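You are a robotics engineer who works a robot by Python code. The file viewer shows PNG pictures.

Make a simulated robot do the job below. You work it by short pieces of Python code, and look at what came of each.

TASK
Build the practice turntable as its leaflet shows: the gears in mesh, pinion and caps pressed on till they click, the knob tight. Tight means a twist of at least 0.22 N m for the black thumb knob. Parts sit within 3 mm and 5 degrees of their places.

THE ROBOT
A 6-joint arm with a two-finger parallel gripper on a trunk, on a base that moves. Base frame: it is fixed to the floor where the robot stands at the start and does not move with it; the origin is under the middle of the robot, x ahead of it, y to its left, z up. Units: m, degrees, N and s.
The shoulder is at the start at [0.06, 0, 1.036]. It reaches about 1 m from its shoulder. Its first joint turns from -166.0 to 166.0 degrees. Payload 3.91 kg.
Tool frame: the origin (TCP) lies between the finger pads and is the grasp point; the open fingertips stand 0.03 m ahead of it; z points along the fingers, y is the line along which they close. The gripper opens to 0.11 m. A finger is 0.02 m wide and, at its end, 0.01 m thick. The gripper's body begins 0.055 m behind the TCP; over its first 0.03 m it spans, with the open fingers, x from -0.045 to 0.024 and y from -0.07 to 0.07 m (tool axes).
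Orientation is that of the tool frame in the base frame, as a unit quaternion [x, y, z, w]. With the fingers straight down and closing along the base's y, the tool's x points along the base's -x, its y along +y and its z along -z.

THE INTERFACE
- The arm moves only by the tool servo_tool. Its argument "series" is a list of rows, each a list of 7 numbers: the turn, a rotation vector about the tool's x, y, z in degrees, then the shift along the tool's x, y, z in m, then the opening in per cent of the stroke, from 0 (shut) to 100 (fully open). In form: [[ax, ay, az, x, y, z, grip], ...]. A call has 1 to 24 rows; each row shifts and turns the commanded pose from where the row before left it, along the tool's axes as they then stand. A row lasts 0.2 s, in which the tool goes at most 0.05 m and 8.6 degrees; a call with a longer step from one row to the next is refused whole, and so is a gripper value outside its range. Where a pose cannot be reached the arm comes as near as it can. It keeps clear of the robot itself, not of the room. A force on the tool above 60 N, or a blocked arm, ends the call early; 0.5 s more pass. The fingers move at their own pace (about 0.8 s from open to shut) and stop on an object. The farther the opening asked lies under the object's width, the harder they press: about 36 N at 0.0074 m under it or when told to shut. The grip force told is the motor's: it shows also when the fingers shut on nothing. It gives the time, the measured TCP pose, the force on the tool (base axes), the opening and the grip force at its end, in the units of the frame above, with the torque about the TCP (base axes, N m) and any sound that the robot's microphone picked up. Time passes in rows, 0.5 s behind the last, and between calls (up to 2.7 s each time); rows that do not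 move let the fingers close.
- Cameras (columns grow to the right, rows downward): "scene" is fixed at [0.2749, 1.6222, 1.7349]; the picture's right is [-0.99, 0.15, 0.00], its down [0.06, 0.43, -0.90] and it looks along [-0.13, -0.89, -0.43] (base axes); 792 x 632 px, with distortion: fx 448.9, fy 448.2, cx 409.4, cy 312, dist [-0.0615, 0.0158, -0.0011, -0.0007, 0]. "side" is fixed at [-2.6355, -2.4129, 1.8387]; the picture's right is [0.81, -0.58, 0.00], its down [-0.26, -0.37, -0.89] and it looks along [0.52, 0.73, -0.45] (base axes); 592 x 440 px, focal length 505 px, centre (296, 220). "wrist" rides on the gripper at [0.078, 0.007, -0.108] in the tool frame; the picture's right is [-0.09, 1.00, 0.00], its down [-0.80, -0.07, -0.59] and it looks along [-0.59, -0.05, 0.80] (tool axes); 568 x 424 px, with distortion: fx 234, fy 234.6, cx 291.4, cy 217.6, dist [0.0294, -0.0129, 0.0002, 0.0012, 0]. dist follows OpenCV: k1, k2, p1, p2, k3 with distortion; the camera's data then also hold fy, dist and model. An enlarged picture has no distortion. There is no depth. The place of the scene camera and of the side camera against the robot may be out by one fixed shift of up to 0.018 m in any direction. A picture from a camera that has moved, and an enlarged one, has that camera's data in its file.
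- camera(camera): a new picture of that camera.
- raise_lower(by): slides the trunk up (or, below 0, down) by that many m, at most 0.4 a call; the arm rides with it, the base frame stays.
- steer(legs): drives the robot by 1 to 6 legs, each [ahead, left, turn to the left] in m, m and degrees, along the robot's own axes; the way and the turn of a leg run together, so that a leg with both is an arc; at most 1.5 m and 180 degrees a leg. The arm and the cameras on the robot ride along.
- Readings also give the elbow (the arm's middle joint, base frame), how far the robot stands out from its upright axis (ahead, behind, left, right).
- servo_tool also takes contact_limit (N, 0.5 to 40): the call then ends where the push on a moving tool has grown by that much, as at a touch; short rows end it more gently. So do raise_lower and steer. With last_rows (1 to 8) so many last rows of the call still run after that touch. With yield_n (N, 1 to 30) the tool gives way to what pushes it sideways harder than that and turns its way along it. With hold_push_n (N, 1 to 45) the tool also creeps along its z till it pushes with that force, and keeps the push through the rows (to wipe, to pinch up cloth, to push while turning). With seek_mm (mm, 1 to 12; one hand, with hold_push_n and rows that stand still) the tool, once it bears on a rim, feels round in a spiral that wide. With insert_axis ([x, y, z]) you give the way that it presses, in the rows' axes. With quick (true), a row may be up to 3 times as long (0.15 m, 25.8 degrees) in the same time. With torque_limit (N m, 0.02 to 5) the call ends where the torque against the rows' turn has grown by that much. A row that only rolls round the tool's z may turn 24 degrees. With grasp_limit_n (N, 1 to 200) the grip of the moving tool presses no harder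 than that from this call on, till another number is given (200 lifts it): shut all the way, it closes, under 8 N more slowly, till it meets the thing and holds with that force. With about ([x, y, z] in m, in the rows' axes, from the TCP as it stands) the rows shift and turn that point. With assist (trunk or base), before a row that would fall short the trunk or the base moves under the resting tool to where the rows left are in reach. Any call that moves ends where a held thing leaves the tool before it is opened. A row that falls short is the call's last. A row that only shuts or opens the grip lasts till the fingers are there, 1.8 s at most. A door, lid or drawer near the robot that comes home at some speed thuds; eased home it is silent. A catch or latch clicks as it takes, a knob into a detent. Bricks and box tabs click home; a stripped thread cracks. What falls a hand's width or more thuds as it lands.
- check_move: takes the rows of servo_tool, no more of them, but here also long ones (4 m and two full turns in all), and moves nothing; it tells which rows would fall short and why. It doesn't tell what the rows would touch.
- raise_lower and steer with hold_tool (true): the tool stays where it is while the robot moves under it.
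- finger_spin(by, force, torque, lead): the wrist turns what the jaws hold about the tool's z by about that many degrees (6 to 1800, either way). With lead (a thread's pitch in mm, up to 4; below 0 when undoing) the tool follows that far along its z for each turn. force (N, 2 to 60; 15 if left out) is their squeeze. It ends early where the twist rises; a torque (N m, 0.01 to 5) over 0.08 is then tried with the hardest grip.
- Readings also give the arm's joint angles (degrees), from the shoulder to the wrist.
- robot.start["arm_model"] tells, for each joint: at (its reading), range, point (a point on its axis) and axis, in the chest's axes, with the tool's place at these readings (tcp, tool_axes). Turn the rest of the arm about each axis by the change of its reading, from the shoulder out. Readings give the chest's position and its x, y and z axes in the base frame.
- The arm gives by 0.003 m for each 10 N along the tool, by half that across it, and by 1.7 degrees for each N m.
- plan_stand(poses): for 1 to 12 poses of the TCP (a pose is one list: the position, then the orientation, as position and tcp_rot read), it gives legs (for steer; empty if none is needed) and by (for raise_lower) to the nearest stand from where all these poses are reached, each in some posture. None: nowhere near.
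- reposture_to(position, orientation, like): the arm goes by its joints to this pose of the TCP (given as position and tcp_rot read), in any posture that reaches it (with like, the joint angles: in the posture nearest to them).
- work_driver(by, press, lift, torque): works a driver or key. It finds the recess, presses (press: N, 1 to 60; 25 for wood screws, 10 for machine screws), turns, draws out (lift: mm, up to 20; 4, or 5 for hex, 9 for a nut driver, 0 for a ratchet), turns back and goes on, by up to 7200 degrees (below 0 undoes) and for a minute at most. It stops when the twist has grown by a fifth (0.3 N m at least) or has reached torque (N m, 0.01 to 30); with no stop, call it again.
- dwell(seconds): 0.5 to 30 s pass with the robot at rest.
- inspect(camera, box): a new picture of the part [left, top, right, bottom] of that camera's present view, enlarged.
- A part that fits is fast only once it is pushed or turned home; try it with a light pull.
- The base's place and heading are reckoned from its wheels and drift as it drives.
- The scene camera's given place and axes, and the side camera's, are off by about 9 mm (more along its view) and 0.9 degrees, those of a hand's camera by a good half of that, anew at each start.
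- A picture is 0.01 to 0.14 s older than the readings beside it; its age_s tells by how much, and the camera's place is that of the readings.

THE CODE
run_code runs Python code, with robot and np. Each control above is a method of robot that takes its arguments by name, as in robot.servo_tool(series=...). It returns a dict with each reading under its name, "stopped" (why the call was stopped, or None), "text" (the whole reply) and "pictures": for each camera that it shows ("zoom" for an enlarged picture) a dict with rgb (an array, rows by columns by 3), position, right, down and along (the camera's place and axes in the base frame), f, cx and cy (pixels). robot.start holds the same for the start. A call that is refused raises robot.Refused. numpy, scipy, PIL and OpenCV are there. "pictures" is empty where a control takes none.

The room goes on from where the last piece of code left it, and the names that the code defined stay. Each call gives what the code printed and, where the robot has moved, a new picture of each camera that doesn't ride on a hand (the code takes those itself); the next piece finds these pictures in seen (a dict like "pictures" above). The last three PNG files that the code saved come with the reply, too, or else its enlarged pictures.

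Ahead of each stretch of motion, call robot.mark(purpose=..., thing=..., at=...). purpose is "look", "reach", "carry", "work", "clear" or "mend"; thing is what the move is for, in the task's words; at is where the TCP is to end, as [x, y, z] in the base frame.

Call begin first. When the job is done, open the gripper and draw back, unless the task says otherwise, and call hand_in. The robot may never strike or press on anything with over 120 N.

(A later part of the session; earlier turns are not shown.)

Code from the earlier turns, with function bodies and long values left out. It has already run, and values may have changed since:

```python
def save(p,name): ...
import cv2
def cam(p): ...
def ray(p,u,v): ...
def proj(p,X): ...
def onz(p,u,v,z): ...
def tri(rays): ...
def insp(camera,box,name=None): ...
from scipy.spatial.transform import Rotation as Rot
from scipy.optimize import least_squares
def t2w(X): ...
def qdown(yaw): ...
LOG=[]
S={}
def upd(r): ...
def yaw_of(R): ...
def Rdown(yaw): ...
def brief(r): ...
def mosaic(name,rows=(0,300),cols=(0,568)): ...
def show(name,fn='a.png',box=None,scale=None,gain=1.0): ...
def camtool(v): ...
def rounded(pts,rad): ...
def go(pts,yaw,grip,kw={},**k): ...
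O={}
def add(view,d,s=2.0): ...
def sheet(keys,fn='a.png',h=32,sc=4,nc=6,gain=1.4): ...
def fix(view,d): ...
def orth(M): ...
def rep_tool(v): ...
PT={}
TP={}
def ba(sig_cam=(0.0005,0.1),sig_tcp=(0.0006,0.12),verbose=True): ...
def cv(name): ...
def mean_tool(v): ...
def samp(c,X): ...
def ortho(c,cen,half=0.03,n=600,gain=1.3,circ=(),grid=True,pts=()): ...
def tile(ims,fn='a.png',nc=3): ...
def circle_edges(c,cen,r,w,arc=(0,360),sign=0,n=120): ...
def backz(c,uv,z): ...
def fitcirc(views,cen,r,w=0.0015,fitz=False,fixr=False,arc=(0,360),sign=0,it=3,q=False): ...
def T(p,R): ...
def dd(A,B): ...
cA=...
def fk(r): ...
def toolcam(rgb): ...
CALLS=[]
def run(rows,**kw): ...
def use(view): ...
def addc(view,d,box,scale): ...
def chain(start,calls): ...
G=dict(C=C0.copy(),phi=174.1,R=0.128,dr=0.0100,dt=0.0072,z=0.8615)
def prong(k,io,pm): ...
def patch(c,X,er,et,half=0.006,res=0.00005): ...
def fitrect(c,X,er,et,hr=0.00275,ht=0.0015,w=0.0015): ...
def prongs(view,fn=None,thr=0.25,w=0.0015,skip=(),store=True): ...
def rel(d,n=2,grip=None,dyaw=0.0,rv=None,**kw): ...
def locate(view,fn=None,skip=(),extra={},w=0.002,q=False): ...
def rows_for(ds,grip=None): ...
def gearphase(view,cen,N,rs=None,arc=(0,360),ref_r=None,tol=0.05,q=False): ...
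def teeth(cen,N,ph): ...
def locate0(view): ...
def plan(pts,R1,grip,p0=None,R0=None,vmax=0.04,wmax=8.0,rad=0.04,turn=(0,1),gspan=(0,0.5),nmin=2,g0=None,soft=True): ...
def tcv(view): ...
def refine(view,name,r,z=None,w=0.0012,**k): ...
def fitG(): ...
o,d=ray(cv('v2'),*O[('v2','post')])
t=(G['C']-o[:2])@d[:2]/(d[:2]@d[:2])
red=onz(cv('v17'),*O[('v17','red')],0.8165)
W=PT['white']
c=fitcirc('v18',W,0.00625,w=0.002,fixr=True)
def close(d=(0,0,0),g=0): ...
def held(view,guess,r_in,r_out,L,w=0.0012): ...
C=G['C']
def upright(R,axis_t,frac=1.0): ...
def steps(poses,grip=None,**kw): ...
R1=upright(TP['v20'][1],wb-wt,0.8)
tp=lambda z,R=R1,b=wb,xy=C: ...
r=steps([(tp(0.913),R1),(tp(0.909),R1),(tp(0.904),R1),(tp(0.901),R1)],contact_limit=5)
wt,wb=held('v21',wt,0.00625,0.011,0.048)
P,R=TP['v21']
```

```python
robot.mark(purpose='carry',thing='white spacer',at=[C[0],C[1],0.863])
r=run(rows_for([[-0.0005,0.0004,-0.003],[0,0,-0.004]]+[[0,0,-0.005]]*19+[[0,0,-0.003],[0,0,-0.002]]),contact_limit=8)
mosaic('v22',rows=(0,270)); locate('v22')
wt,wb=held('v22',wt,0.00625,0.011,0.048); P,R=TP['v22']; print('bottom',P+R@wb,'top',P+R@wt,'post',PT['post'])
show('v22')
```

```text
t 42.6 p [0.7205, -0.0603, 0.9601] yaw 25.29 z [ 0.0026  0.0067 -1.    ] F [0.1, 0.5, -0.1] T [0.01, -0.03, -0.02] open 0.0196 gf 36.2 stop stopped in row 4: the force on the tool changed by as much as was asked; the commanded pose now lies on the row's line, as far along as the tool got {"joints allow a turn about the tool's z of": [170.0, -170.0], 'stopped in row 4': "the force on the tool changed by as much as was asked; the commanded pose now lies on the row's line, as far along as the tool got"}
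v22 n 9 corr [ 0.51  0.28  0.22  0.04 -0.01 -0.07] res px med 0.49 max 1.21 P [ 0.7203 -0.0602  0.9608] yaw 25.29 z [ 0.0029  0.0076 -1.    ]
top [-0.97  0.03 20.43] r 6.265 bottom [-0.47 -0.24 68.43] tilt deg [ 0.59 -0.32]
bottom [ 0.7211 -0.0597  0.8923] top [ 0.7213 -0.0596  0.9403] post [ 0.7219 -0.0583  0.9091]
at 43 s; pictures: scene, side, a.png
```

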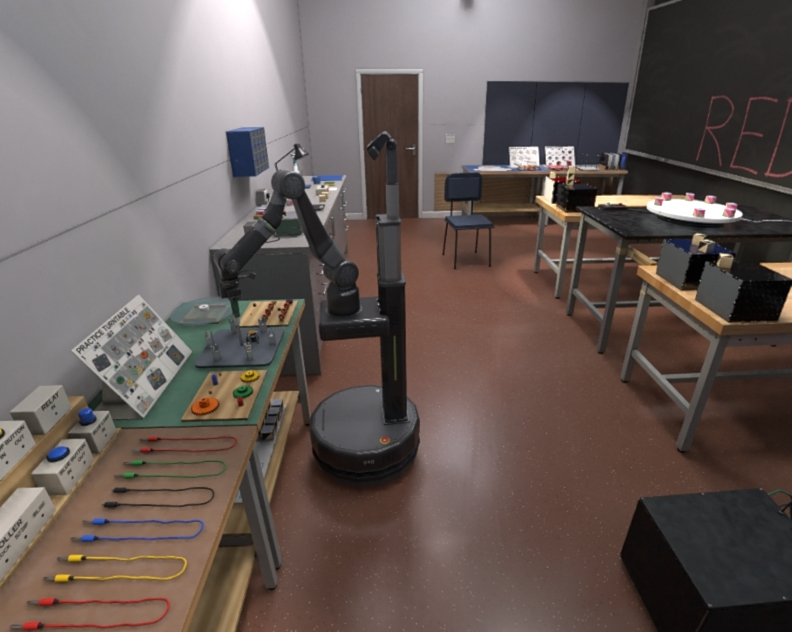

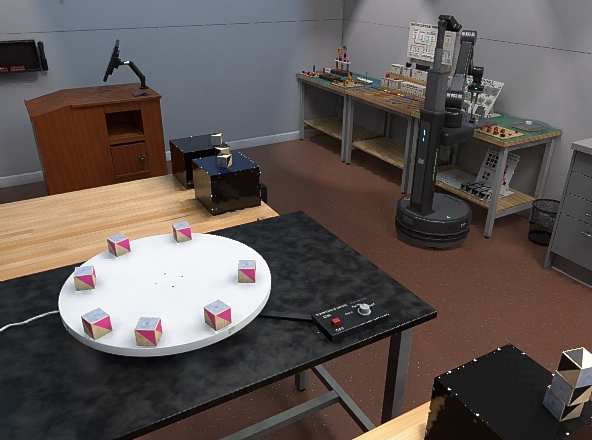

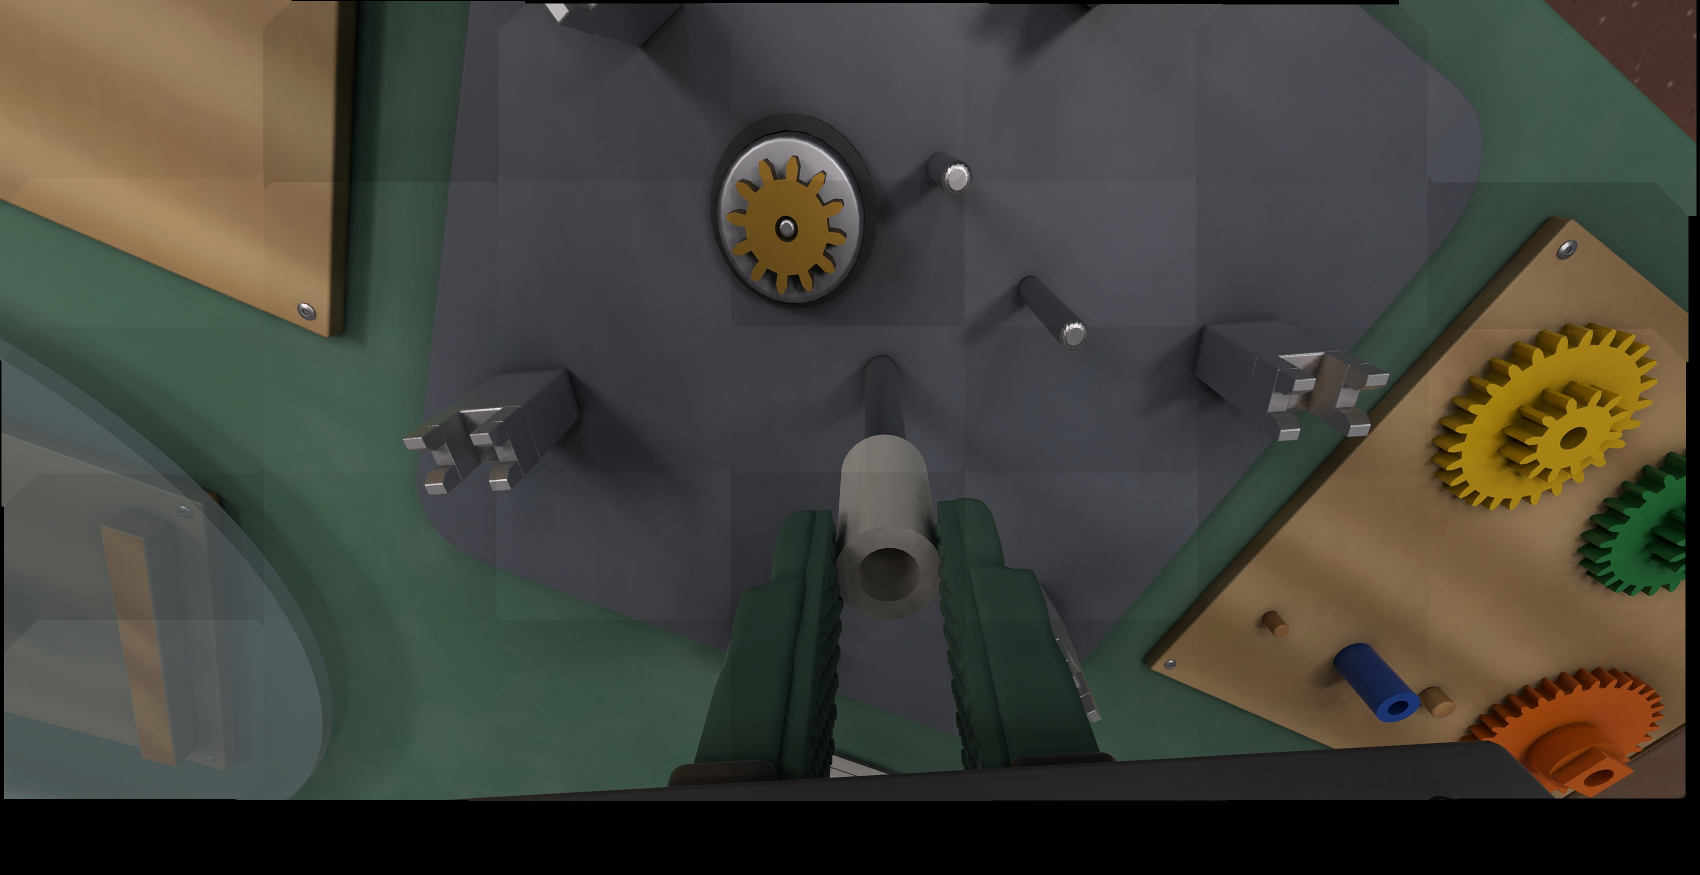

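```python
for r_ in LOG[-5:]: print(r_['time_s'],r_['position'],r_['joint angles'],r_['chest position'],r_['chest axes'][2],r_['robot x, y, heading'])
# command chain against the measured pose, call by call
M=cA.copy()
for c in CALLS:
    M=chain(M,[c])[-1]; Tm=T(*c['post']); e=dd(Tm,M); print(len(c['rows']),c['kw'],'stop' if c['stopped'] else '',np.round(c['post'][0],3),e[0],e[1])
```

```text
35.7 [0.7744, 0.2619, 0.8588] [-50.1, 63.9, 0.0, 52.6, -0.2, 63.2, 25.1] [0.2363, -0.2027, 1.0354] [0.0012, 0.0019, 1.0] [0.2343, -0.2036, -0.3]
36.6 [0.7735, 0.2633, 0.8585] [-50.3, 64.0, 0.0, 52.5, -0.2, 63.4, 25.2] [0.2362, -0.2027, 1.0354] [0.0012, 0.0019, 1.0] [0.2343, -0.2036, -0.3]
40.0 [0.7246, -0.0573, 0.9841] [-27.7, 30.8, 0.0, 93.0, -0.4, 56.3, 2.3] [0.2354, -0.203, 1.0364] [0.0009, 0.0006, 1.0] [0.2343, -0.2036, -0.3]
41.2 [0.7215, -0.0593, 0.9688] [-27.3, 31.7, 0.0, 94.5, 0.4, 53.5, 1.5] [0.2355, -0.203, 1.0364] [0.001, 0.0006, 1.0] [0.2343, -0.2036, -0.3]
42.6 [0.7205, -0.0603, 0.9601] [-27.3, 32.4, 0.0, 95.2, 0.4, 52.1, 1.5] [0.2354, -0.203, 1.0364] [0.0009, 0.0006, 1.0] [0.2343, -0.2036, -0.3]
7 {}  [ 0.707 -0.281  0.834] [-0.68 -1.72  0.54] [0.35 0.15 0.16]
2 {}  [ 0.705 -0.279  0.83 ] [ 0.05 -1.37 -1.04] [0.2  0.22 0.16]
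11 {}  [ 0.685 -0.103  0.856] [ 0.37 -1.91 -1.49] [ 0.17 -0.04 -0.38]
2 {}  [ 0.687 -0.101  0.846] [ 1.68 -1.06 -0.89] [ 0.2   0.12 -0.48]
6 {'contact_limit': 6}  [ 0.686 -0.101  0.834] [ 1.06 -0.12 -0.29] [ 0.26  0.02 -0.38]
1 {}  [ 0.685 -0.102  0.831] [ 0.16 -1.22 -3.19] [0.3  0.18 0.09]
12 {}  [ 0.719 -0.362  0.844] [ 2.12  0.82 -1.9 ] [0.2  0.25 0.13]
5 {}  [ 0.716 -0.364  0.821] [-0.27 -1.62 -2.8 ] [0.09 0.45 0.11]
1 {}  [ 0.715 -0.365  0.821] [-0.81 -1.85 -2.4 ] [0.15 0.09 0.11]
13 {}  [ 0.688 -0.101  0.868] [ 1.12 -0.7  -1.62] [0.11 0.19 0.14]
7 {'contact_limit': 6} stop [ 0.685 -0.103  0.851] [ 0.48 -1.57  1.38] [0.07 0.04 0.14]
4 {'contact_limit': 14} stop [ 0.686 -0.103  0.85 ] [ 0.77 -1.47  9.28] [-0.04  0.24  0.13]
2 {'contact_limit': 6}  [ 0.685 -0.102  0.853] [-0.02 -0.87  8.68] [-0.09  0.09  0.14]
3 {}  [ 0.684 -0.102  0.852] [-0.53 -0.37 10.78] [0.01 0.14 0.24]
15 {}  [0.747 0.245 0.934] [ 1.41 -0.96  9.1 ] [ 0.25  0.18 -0.04]
7 {}  [0.774 0.262 0.859] [ 0.59 -2.71 10.13] [ 0.35 -0.01 -0.25]
2 {}  [0.774 0.263 0.858] [-0.21 -2.24 10.83] [ 0.33  0.1  -0.25]
15 {}  [ 0.725 -0.057  0.984] [ 1.2  -1.91  9.89] [ 0.07 -0.01  0.19]
4 {'contact_limit': 5}  [ 0.722 -0.059  0.969] [ 1.9  -2.56  9.42] [0.01 0.1  0.08]
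23 {'contact_limit': 8} stop [ 0.72 -0.06  0.96] [  1.23  -3.86 107.72] [0.01 0.1  0.08]
at 43 s; pictures: none, as the robot has not moved
```

```python
use('v22')
r=run(rows_for([[0.0008,0.0013,0.0003],[0,0,-0.001],[0,0,-0.002],[0,0,-0.003]]+[[0,0,-0.005]]*17+[[0,0,-0.004],[0,0,-0.003],[0,0,-0.002]]),contact_limit=8)
mosaic('v23',rows=(0,270)); locate('v23')
wt,wb=held('v23',wt,0.00625,0.011,0.048); P,R=TP['v23']; print('bottom',P+R@wb,'top',P+R@wt,'post',PT['post'])
show('v23')
```

```text
t 47.6 p [0.7208, -0.0572, 0.8699] yaw 25.18 z [ 0.0054  0.0033 -1.    ] F [1.1, -3.6, -0.3] T [-0.04, -0.04, 0.02] open 0.0197 gf 35.6 stop stopped in row 22: the force on the tool changed by as much as was asked; the commanded pose now lies on the row's line, as far along as the tool got {"joints allow a turn about the tool's z of": [170.0, -170.0], 'stopped in row 22': "the force on the tool changed by as much as was asked; the commanded pose now lies on the row's line, as far along as the tool got"}
v23 n 7 corr [ 1.19 -0.67 -0.35 -0.03 -0.03 -0.03] res px med 0.45 max 2.27 P [ 0.7211 -0.0582  0.8703] yaw 25.24 z [ 0.0062  0.0016 -1.    ]
top [-0.8   0.02 20.43] r 6.303 bottom [-0.51 -0.13 68.43] tilt deg [ 0.35 -0.19]
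bottom [ 0.722  -0.058   0.8019] top [ 0.7219 -0.0578  0.8499] post [ 0.7219 -0.0583  0.9091]
at 48 s; pictures: scene, side, a.png
```

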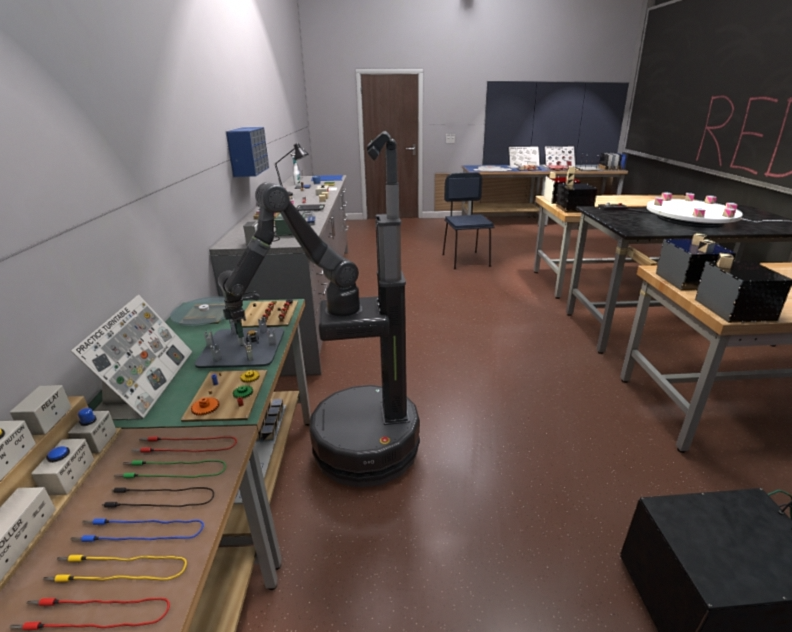

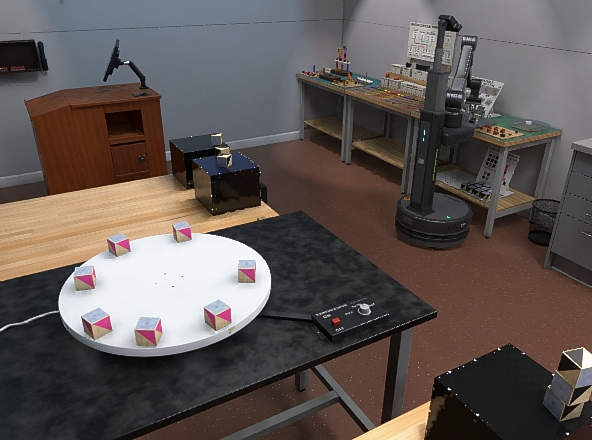

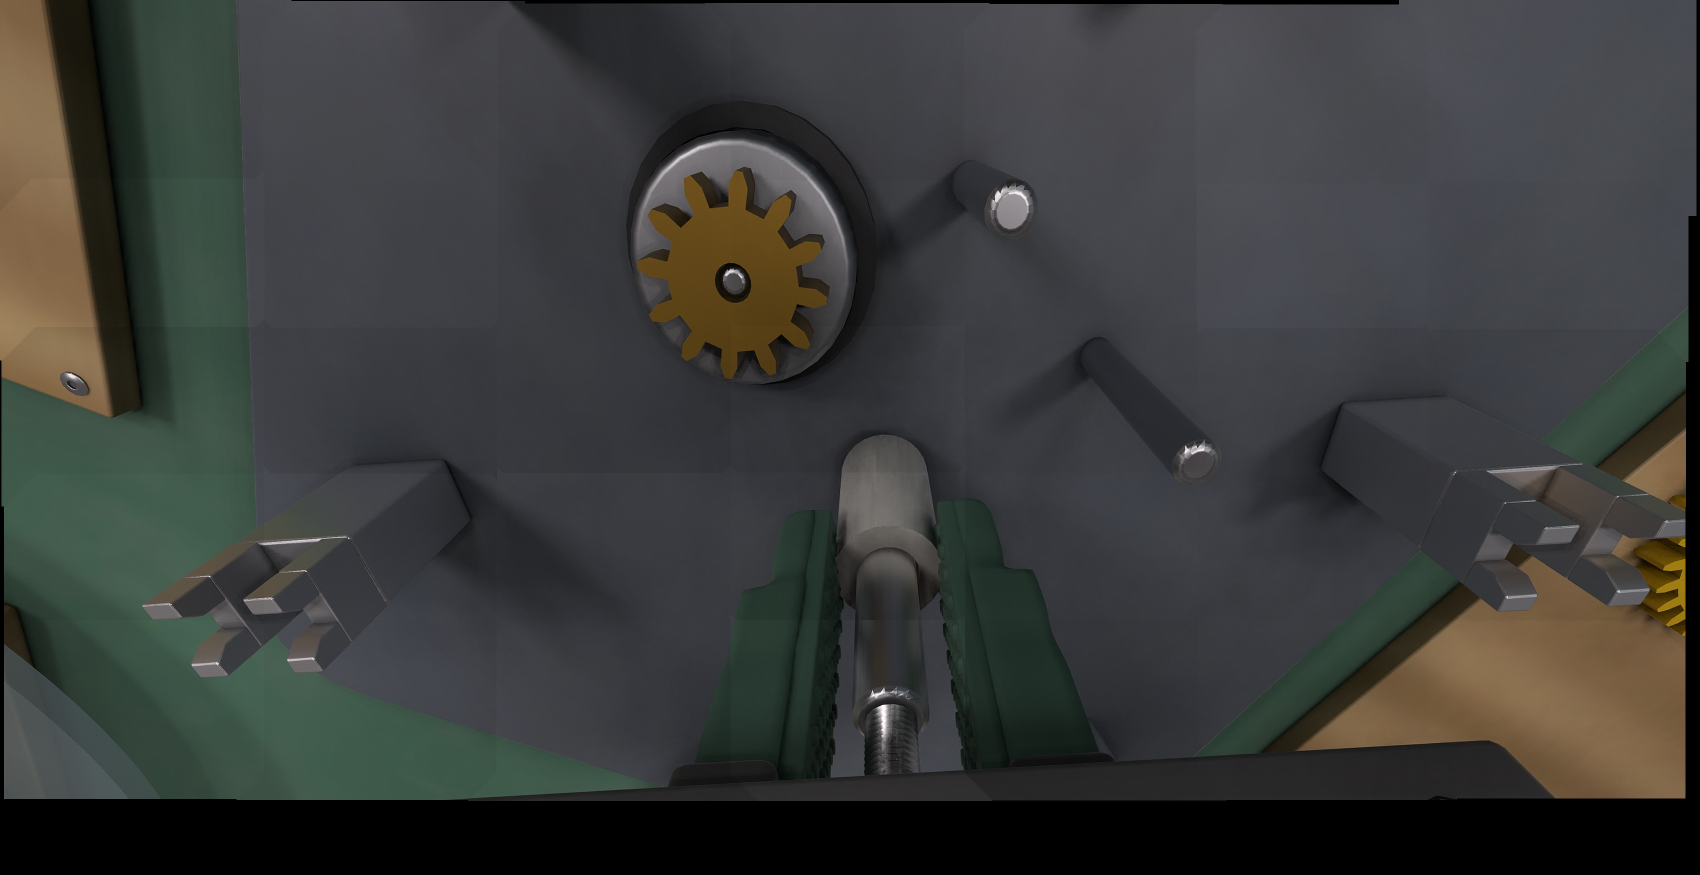

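```python
robot.mark(purpose='clear',thing='white spacer',at=[C[0],C[1],0.95])
run([[0,0,0,0,0,0,29]])
insp('wrist',[240,130,350,260],'b.png')
S['R']=orth(S['R']+TP['v23'][1]); S['p']=(S['p']+TP['v23'][0])/2
robot.mark(purpose='reach',thing='red spacer',at=[red[0],red[1],0.8355])
r=go([[S['p'][0],S['p'][1],0.985],[0.665,0.28,0.94],[red[0],red[1],0.89],[red[0],red[1],0.858]],-22,29,rad=0.03,turn=(0.25,0.8))
mosaic('v24',rows=(20,260),cols=(60,480)); locate0('v24'); show('v24')
```

```text
t 48.3 p [0.7198, -0.0575, 0.8702] yaw 25.29 z [-0.0018  0.0078 -1.    ] F [0.1, -0.1, -0.9] T [0.04, -0.01, 0.0] open 0.0317 gf 0.1 stop None {'mean force': [1.63, -2.19, -0.39], "joints allow a turn about the tool's z of": [170.0, -170.0]}
t 52.3 p [0.6593, 0.352, 0.8615] yaw -22.15 z [ 0.0012  0.0059 -1.    ] F [-0.4, 0.2, 0.3] T [0.0, -0.02, 0.02] open 0.0317 gf 0.0 stop None {"joints allow a turn about the tool's z of": [80.0, -250.0]}
 rows 18 miss mm [2.9 4.5 3.5]
at 52 s; pictures: scene, side, b.png, a.png
```

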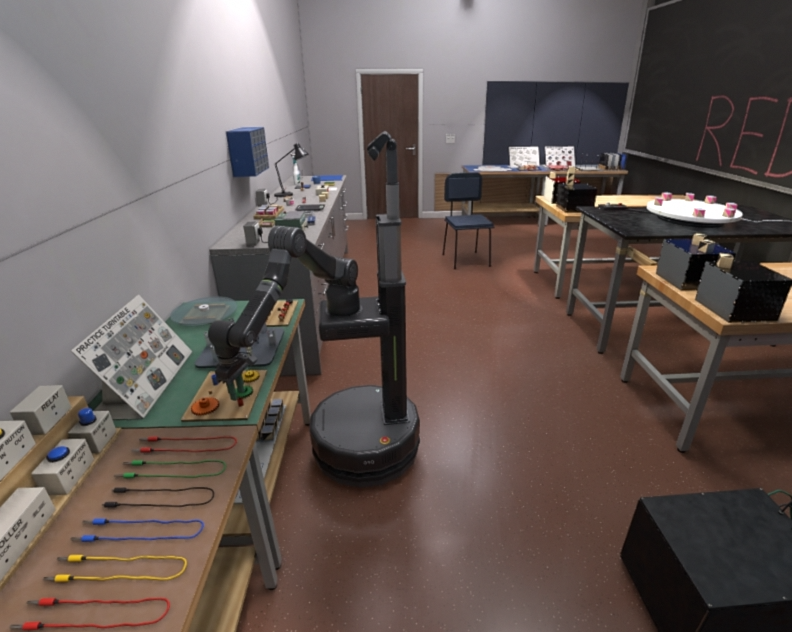

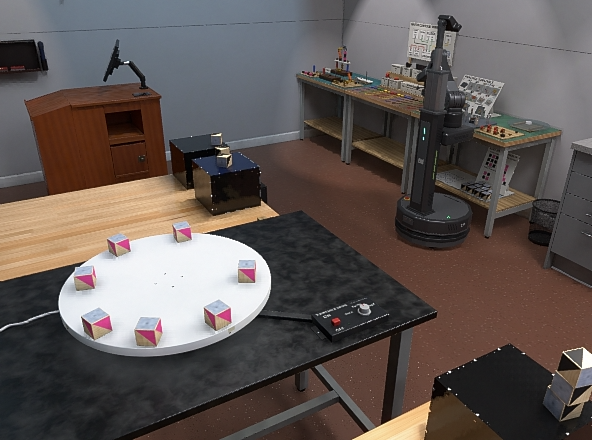

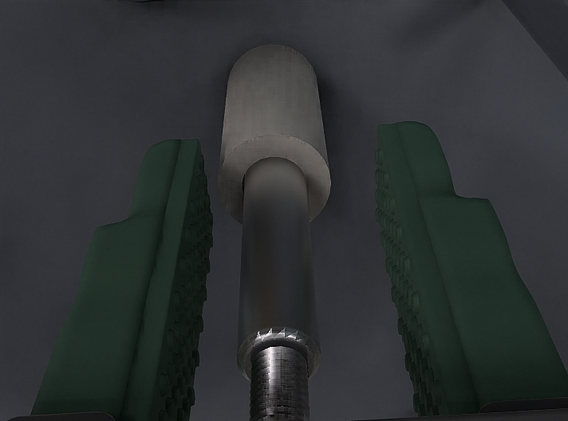

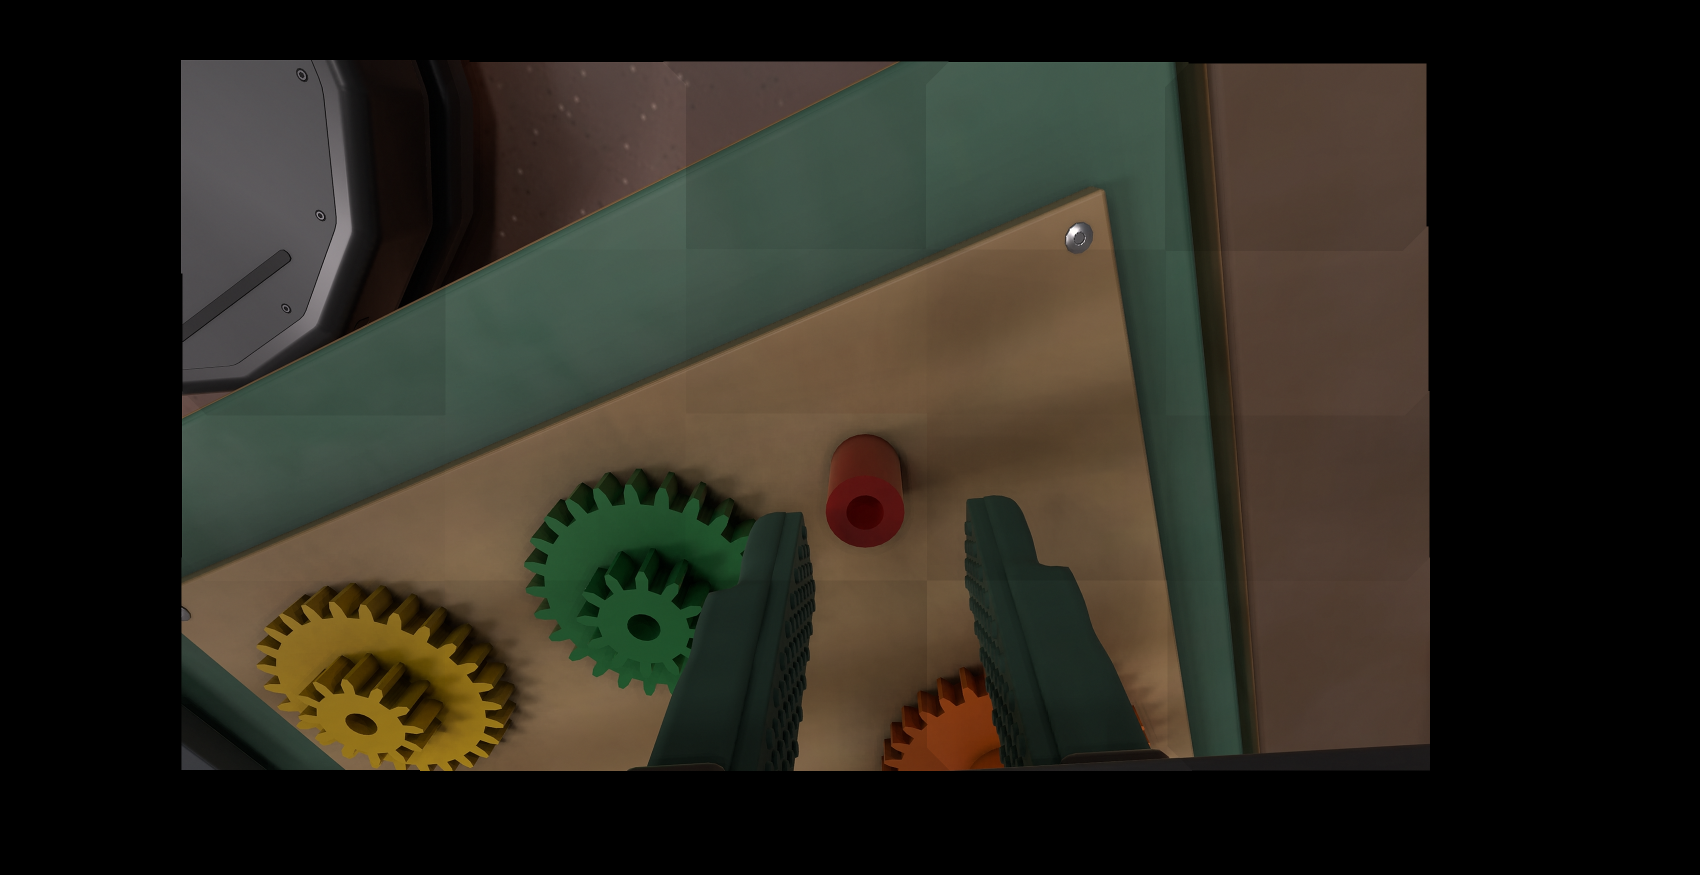

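```python
add('v24',dict(green=(643,627),yellow=(361,724),sA2=(1078.5,237),red=(865,512)))
for n in ('green','yellow'): refine('v24',n,0.00425)
refine('v24','red',0.00425,z=0.8165)
locate('v24')
X,e=tri([ray(cv(v),*O[(v,'red')]) for v in ('v17','v24')]); print(X,e); red=X; PT['red']=X
robot.mark(purpose='reach',thing='red spacer',at=[red[0],red[1],0.8355])
r=go([[red[0],red[1],0.852],[red[0],red[1],0.835]],-22,29,rad=0.005,vmax=0.015)
mosaic('v25',rows=(130,230),cols=(245,345)); locate0('v25')
c=fitcirc('v25',red,0.00425,w=0.002,fixr=True); rt=TP['v25'][1].T@(c[:3]-TP['v25'][0]); print('in tool',rt,TP['v25'][0])
show('v25',box=(1400,800,2200,1400),scale=1.0,gain=1.5)
```

```text
circle [0.6607 0.2807 0.8125] r mm 4.24 med res 0.002 n 120
circle [0.651  0.1867 0.8125] r mm 4.23 med res 0.001 n 120
circle [0.6561 0.3481 0.8165] r mm 4.26 med res 0.002 n 120
v24 n 3 corr [ 0.05 -0.34  0.36 -0.05 -0.   -0.03] res px med 0.35 max 0.63 P [0.6592 0.3513 0.8615] yaw -22.14 z [ 0.0013  0.0043 -1.    ]
[0.6563 0.3476 0.8164] [1.5297735616602593e-06, 1.5297735615341765e-06]
t 53.9 p [0.6541, 0.3464, 0.8344] yaw -22.15 z [ 0.0012  0.0059 -1.    ] F [0.2, 0.3, -0.5] T [0.0, -0.01, -0.01] open 0.0317 gf 0.0 stop None {"joints allow a turn about the tool's z of": [80.0, -250.0]}
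 rows 6 miss mm [-2.2 -1.2 -0.6]
circle [0.6559 0.3474 0.8164] r mm 4.25 med res 0.020 n 120
in tool [-0.001   0.0015  0.0183] [0.6543 0.3463 0.8347]
at 54 s; pictures: scene, side, a.png
```

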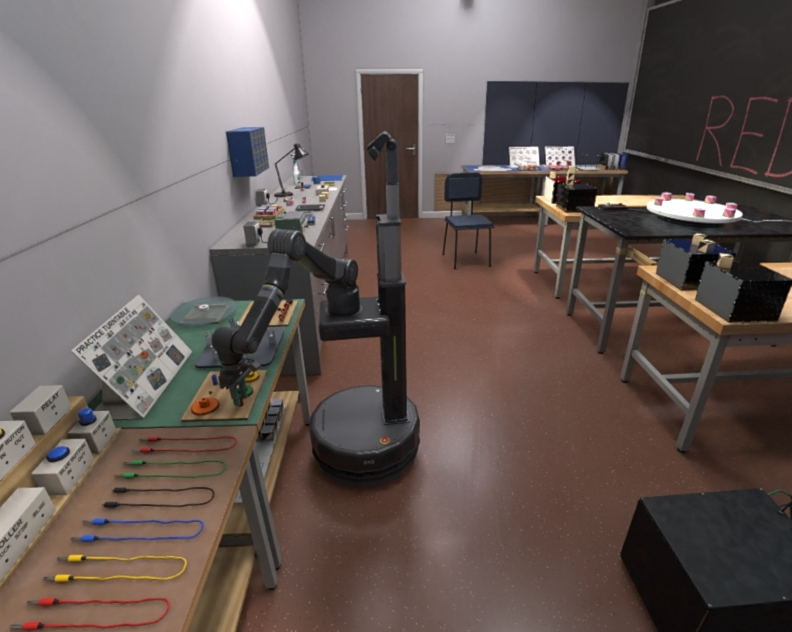

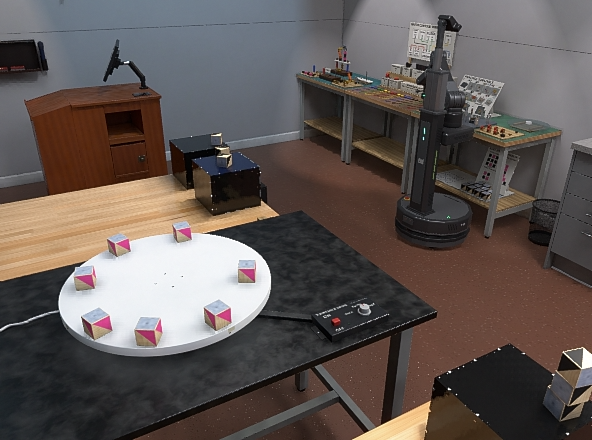

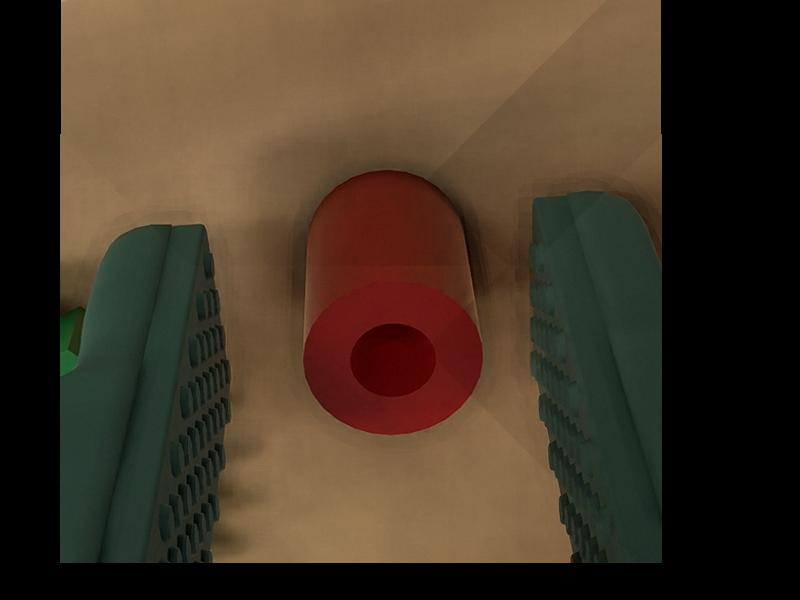

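```python
r=close((-0.0007,0.0012,0.0)); assert 0.014<r['opening']<0.019
mosaic('v26',rows=(130,230),cols=(245,345)); locate0('v26')
rt,rb=held('v26',[0,0,TP['v26'][0][2]-0.8164],0.00425,0.009,0.026)
Y=PT['pinY']; p=S['p']
robot.mark(purpose='carry',thing='red spacer',at=[Y[0],Y[1],0.839])
r=go([[p[0],p[1],0.935],[Y[0],Y[1],0.935],[Y[0],Y[1],0.902]],-22,0,rad=0.05)
za=insp('wrist',[330,60,426,132])
print(za['position'])
r=upd(robot.dwell(seconds=1.0)); brief(r)
zb=insp('wrist',[330,60,426,132]); print(zb['position'])
mosaic('v27',rows=(0,270)); locate('v27','b.png'); show('v27')
rt,rb=held('v27',rt,0.00425,0.009,0.026); P,R=TP['v27']; print('bottom',P+R@rb,'top',P+R@rt,'pin',Y)
g=lambda z:cv2.cvtColor(z['rgb'],cv2.COLOR_RGB2GRAY).astype(np.float32)
print(cv2.phaseCorrelate(g(za),g(zb))); tile([za['rgb'],zb['rgb']],'c.png')
```

```text
t 54.7 p [0.656, 0.3455, 0.8355] yaw -22.01 z [-0.0011 -0.0059 -1.    ] F [-0.6, 0.3, 0.6] T [-0.01, 0.0, -0.01] open 0.0156 gf 36.0 stop None {"joints allow a turn about the tool's z of": [80.0, -250.0]}
top [-0.32 -0.01 19.01] r 4.284 bottom [-0.34 -0.02 45.01] tilt deg [-0.03 -0.03]
t 58.4 p [0.6566, -0.0631, 0.8992] yaw -22.15 z [-0.002   0.0004 -1.    ] F [-0.3, 0.8, -0.8] T [0.0, -0.01, 0.02] open 0.0156 gf 35.4 stop None {"joints allow a turn about the tool's z of": [120.0, -220.0]}
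 rows 17 miss mm [-0.7  0.5 -2.8]
[ 0.5857 -0.0278  1.0072]
t 59.4 p [0.6564, -0.063, 0.8997] yaw -22.15 z [-0.002   0.0004 -1.    ] F [0.1, -0.1, 0.4] T [-0.03, -0.01, 0.01] open 0.0156 gf 35.8 stop None {'mean force': [0.01, -0.3, 0.12]}
[ 0.5855 -0.0278  1.0077]
v27 n 12 corr [-0.06 -0.12  0.03  0.04 -0.01 -0.06] res px med 0.34 max 1.52 P [ 0.6558 -0.0632  0.8997] yaw -22.12 z [-0.0008  0.0027 -1.    ]
top [-0.34  0.01 19.01] r 4.285 bottom [-0.36 -0.01 45.01] tilt deg [-0.03 -0.04]
bottom [ 0.656  -0.0632  0.8547] top [ 0.6561 -0.0632  0.8807] pin [ 0.6573 -0.0636  0.8506]
((-0.1763204797118192, -0.021897289321657354), 0.6569035128678804)
at 59 s; pictures: scene, side, b.png, a.png, c.png
```

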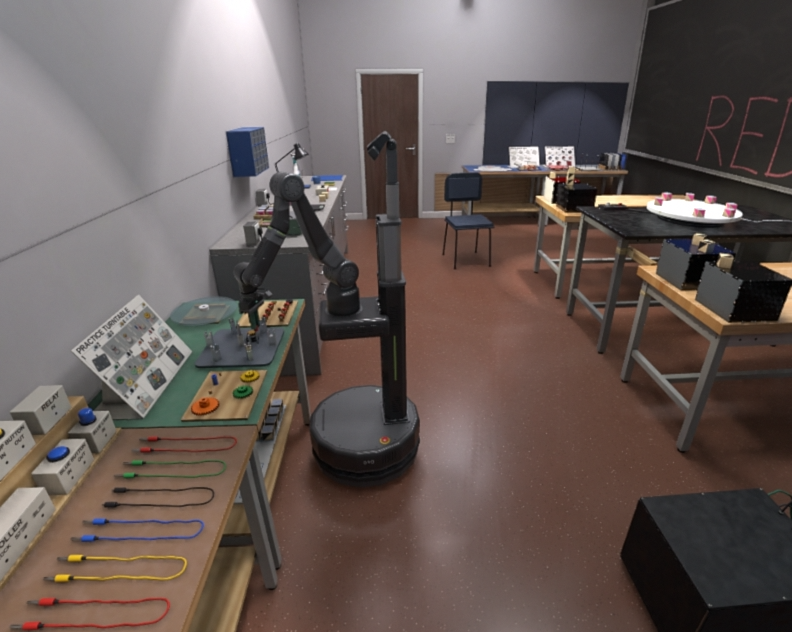

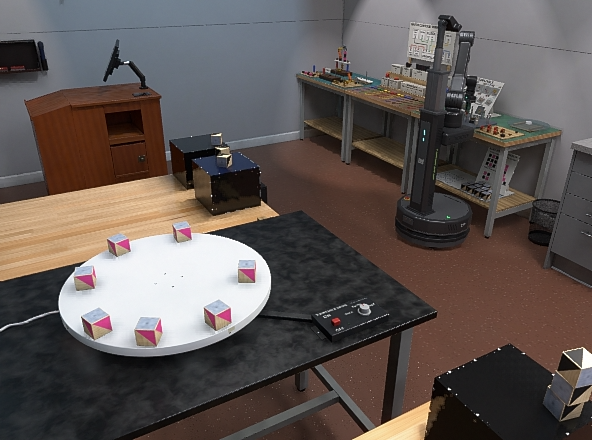

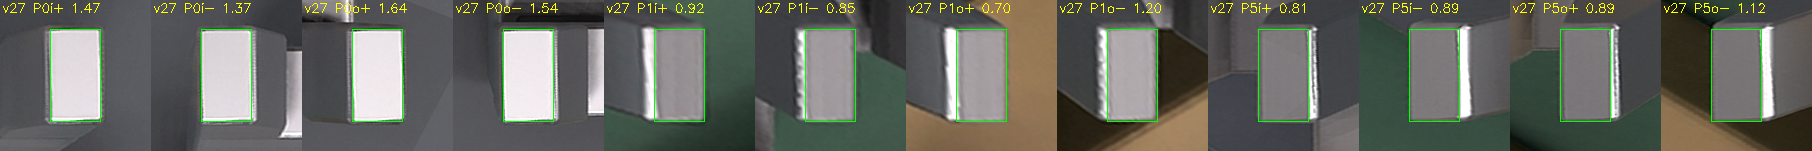

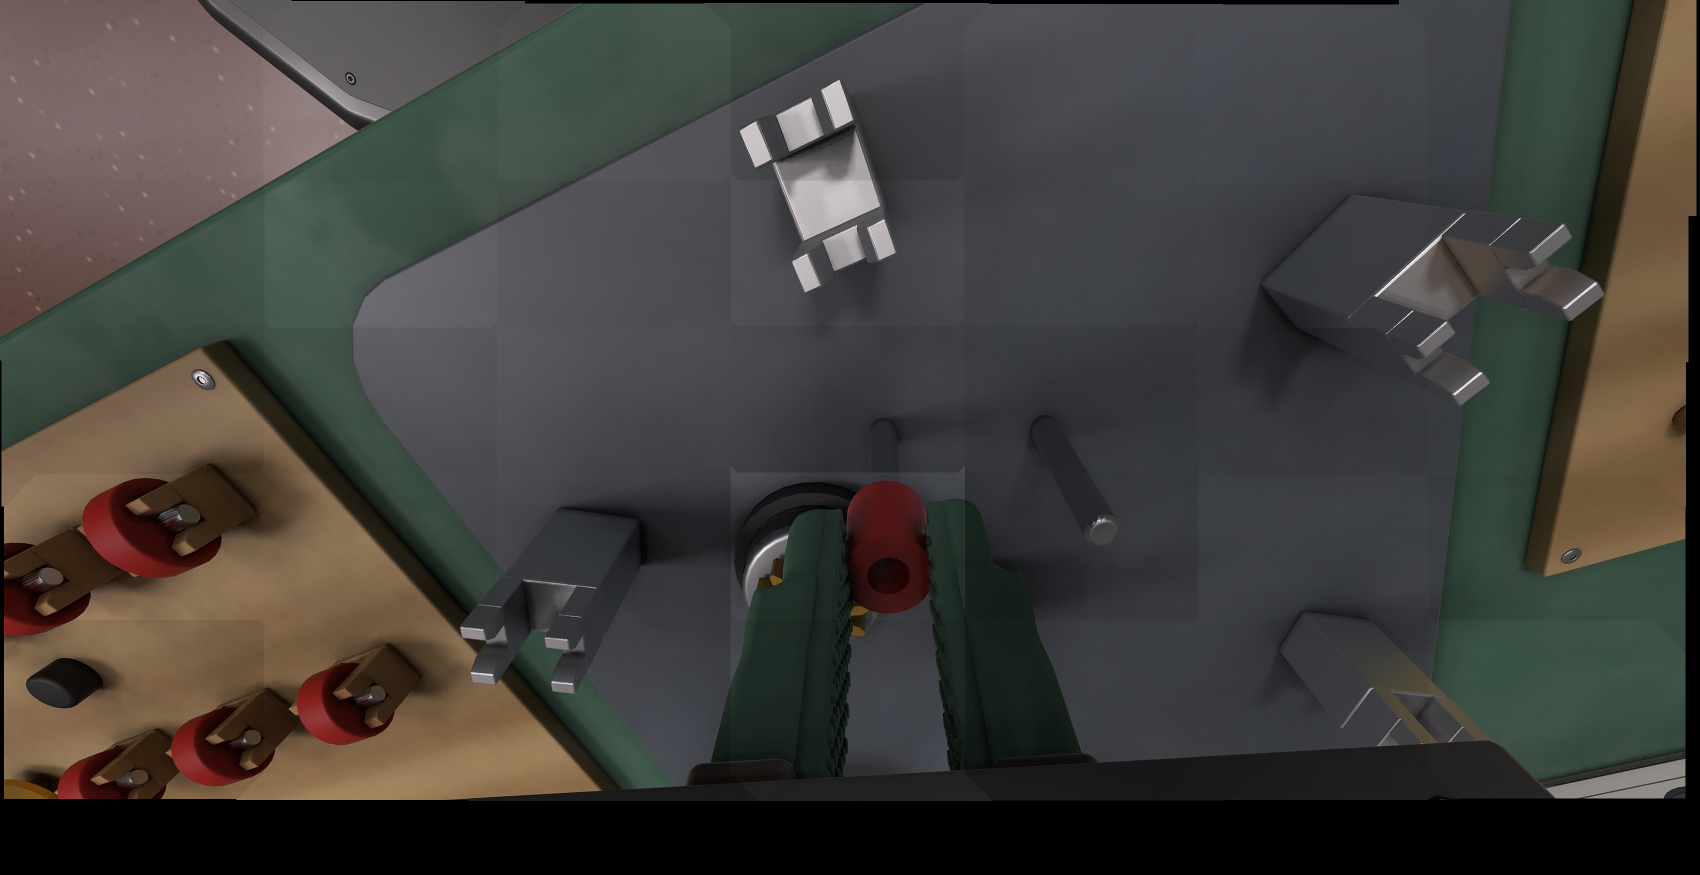

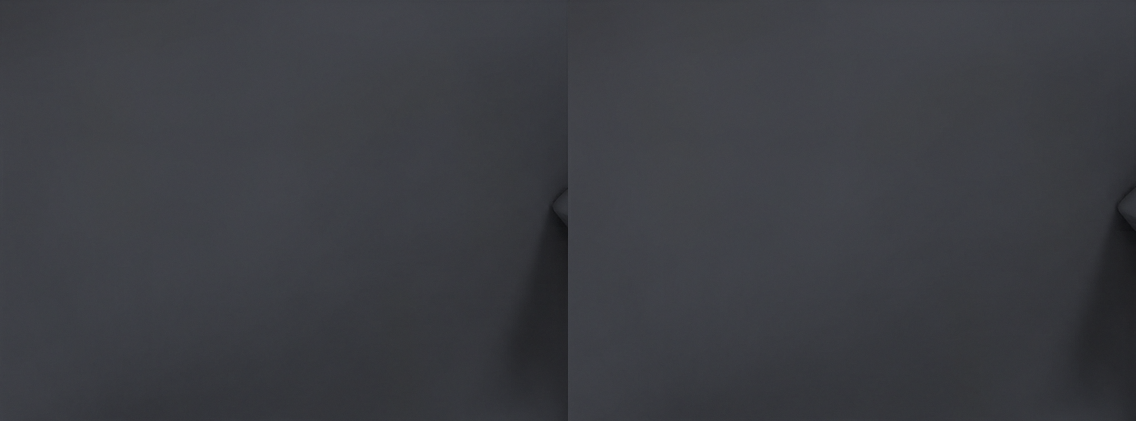

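```python
def status(view,t,r_in,r_out,L,target,rows=(0,240),cols=(0,568)):
    mosaic(view,rows=rows,cols=cols); locate(view)
    t,b=held(view,t,r_in,r_out,L); P,R=TP[view]; B=P+R@b
    print('bottom',B,'top',P+R@t,'off mm',np.round((B-target)*1000,2)); return t,b,B
robot.mark(purpose='carry',thing='red spacer',at=[Y[0],Y[1],0.84])
r=run(rows_for([[0.001,-0.0003,-0.0015],[0,0,-0.002],[0,0,-0.002],[0,0,-0.002],[0,0,-0.002]]),contact_limit=6)
rt,rb,B=status('v28',rt,0.00425,0.009,0.026,Y)
```

```text
t 60.9 p [0.6568, -0.0642, 0.8895] yaw -22.15 z [ 0.0004  0.002  -1.    ] F [0.6, -0.8, -0.3] T [0.02, -0.03, -0.01] open 0.0156 gf 36.3 stop None {"joints allow a turn about the tool's z of": [120.0, -220.0]}
v28 n 10 corr [ 0.46  0.33 -0.23  0.02 -0.02 -0.02] res px med 0.46 max 2.08 P [ 0.6569 -0.0636  0.8895] yaw -22.10 z [ 0.0004  0.002  -1.    ]
top [-0.34  0.   19.01] r 4.282 bottom [-0.37 -0.03 45.01] tilt deg [-0.07 -0.07]
bottom [ 0.6573 -0.0637  0.8445] top [ 0.6573 -0.0637  0.8705] off mm [-0.04 -0.12 -6.1 ]
at 61 s; pictures: scene, side, 833_zoom.png, 834_zoom.png, 835_zoom.png
```

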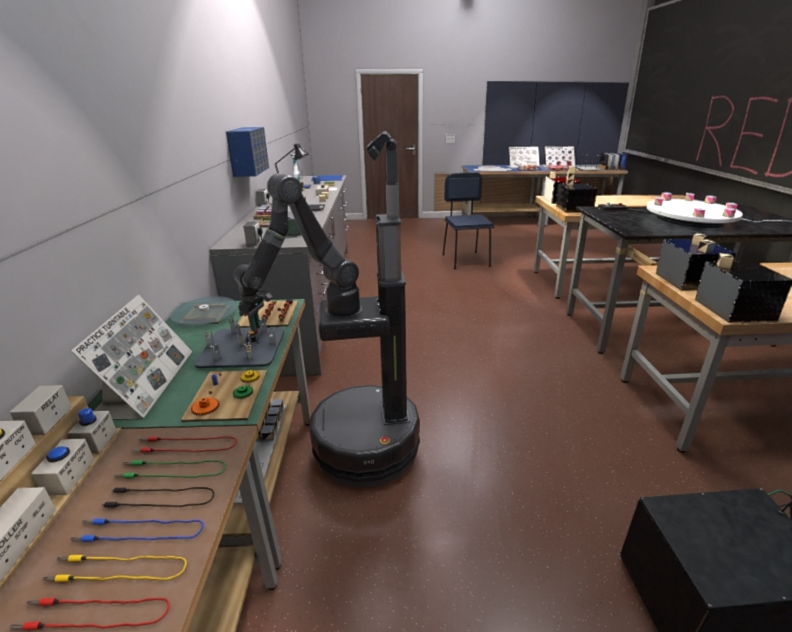

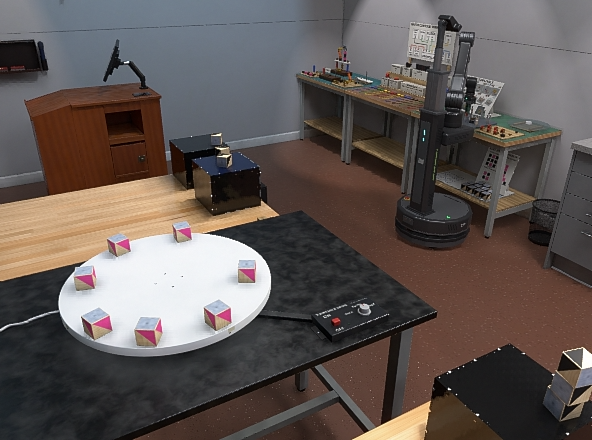

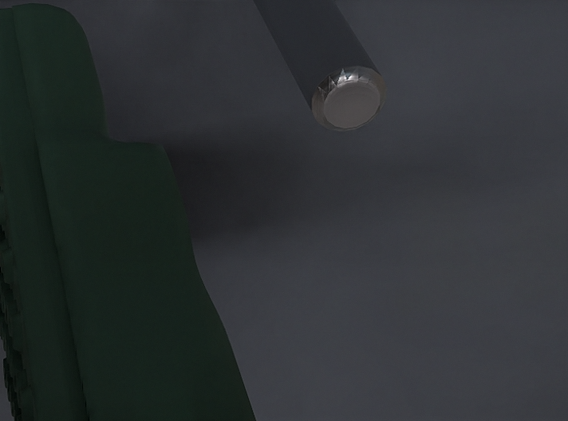

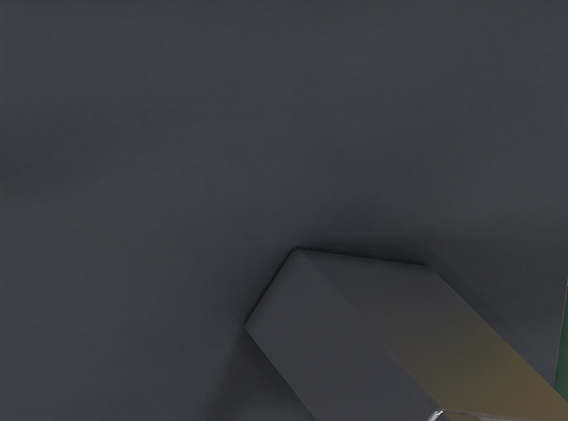

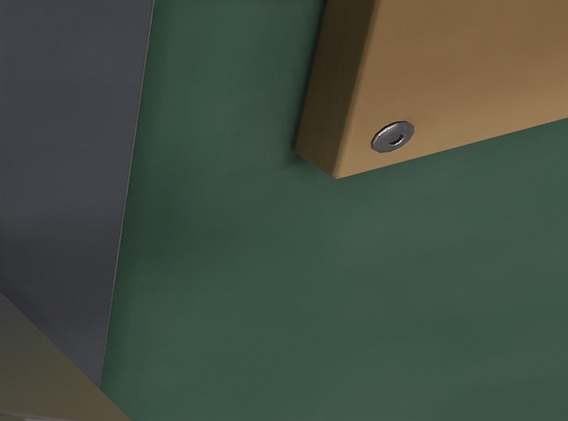

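```python
r=run(rows_for([[0,0,-0.005]]*9+[[0,0,-0.003],[0,0,-0.0015]]),contact_limit=8)
print('bottom z',S['p'][2]-rb[2]); assert S['p'][2]-rb[2]<0.80
robot.mark(purpose='clear',thing='red spacer',at=[Y[0],Y[1],0.92])
run([[0,0,0,0,0,0,24]])
insp('wrist',[220,110,370,260],'b.png')
Bl=PT['blue']; S['R']=TP['v28'][1].copy(); p=S['p']
robot.mark(purpose='reach',thing='blue spacer',at=[Bl[0],Bl[1],0.846])
r=go([[p[0],p[1],0.955],[0.68,0.05,0.955],[Bl[0],Bl[1],0.915],[Bl[0],Bl[1],0.866]],-28,29,rad=0.035,turn=(0.3,0.8),gspan=(0.3,1))
mosaic('v29',rows=(20,260),cols=(130,480)); locate0('v29'); show('v29')
```

```text
t 63.4 p [0.6569, -0.0637, 0.8387] yaw -22.15 z [-0.0039  0.0008 -1.    ] F [-1.7, -0.1, 0.3] T [-0.01, 0.03, -0.03] open 0.0156 gf 35.8 stop None {"joints allow a turn about the tool's z of": [120.0, -220.0]}
bottom z 0.793690566900163
t 64.2 p [0.6566, -0.0639, 0.8391] yaw -22.15 z [-0.0039  0.0008 -1.    ] F [-0.4, -0.2, -0.4] T [0.0, -0.01, 0.02] open 0.0267 gf 0.0 stop None {'mean force': [-0.2, 0.22, -0.37], "joints allow a turn about the tool's z of": [120.0, -220.0]}
t 67.5 p [0.769, 0.2105, 0.8675] yaw -27.77 z [-0.0029  0.0048 -1.    ] F [-0.4, 0.0, 0.0] T [0.05, -0.04, -0.05] open 0.0317 gf 0.0 stop None {"joints allow a turn about the tool's z of": [90.0, -240.0]}
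 rows 15 miss mm [-0.5  1.9  1.5]
at 68 s; pictures: scene, side, b.png, a.png
```

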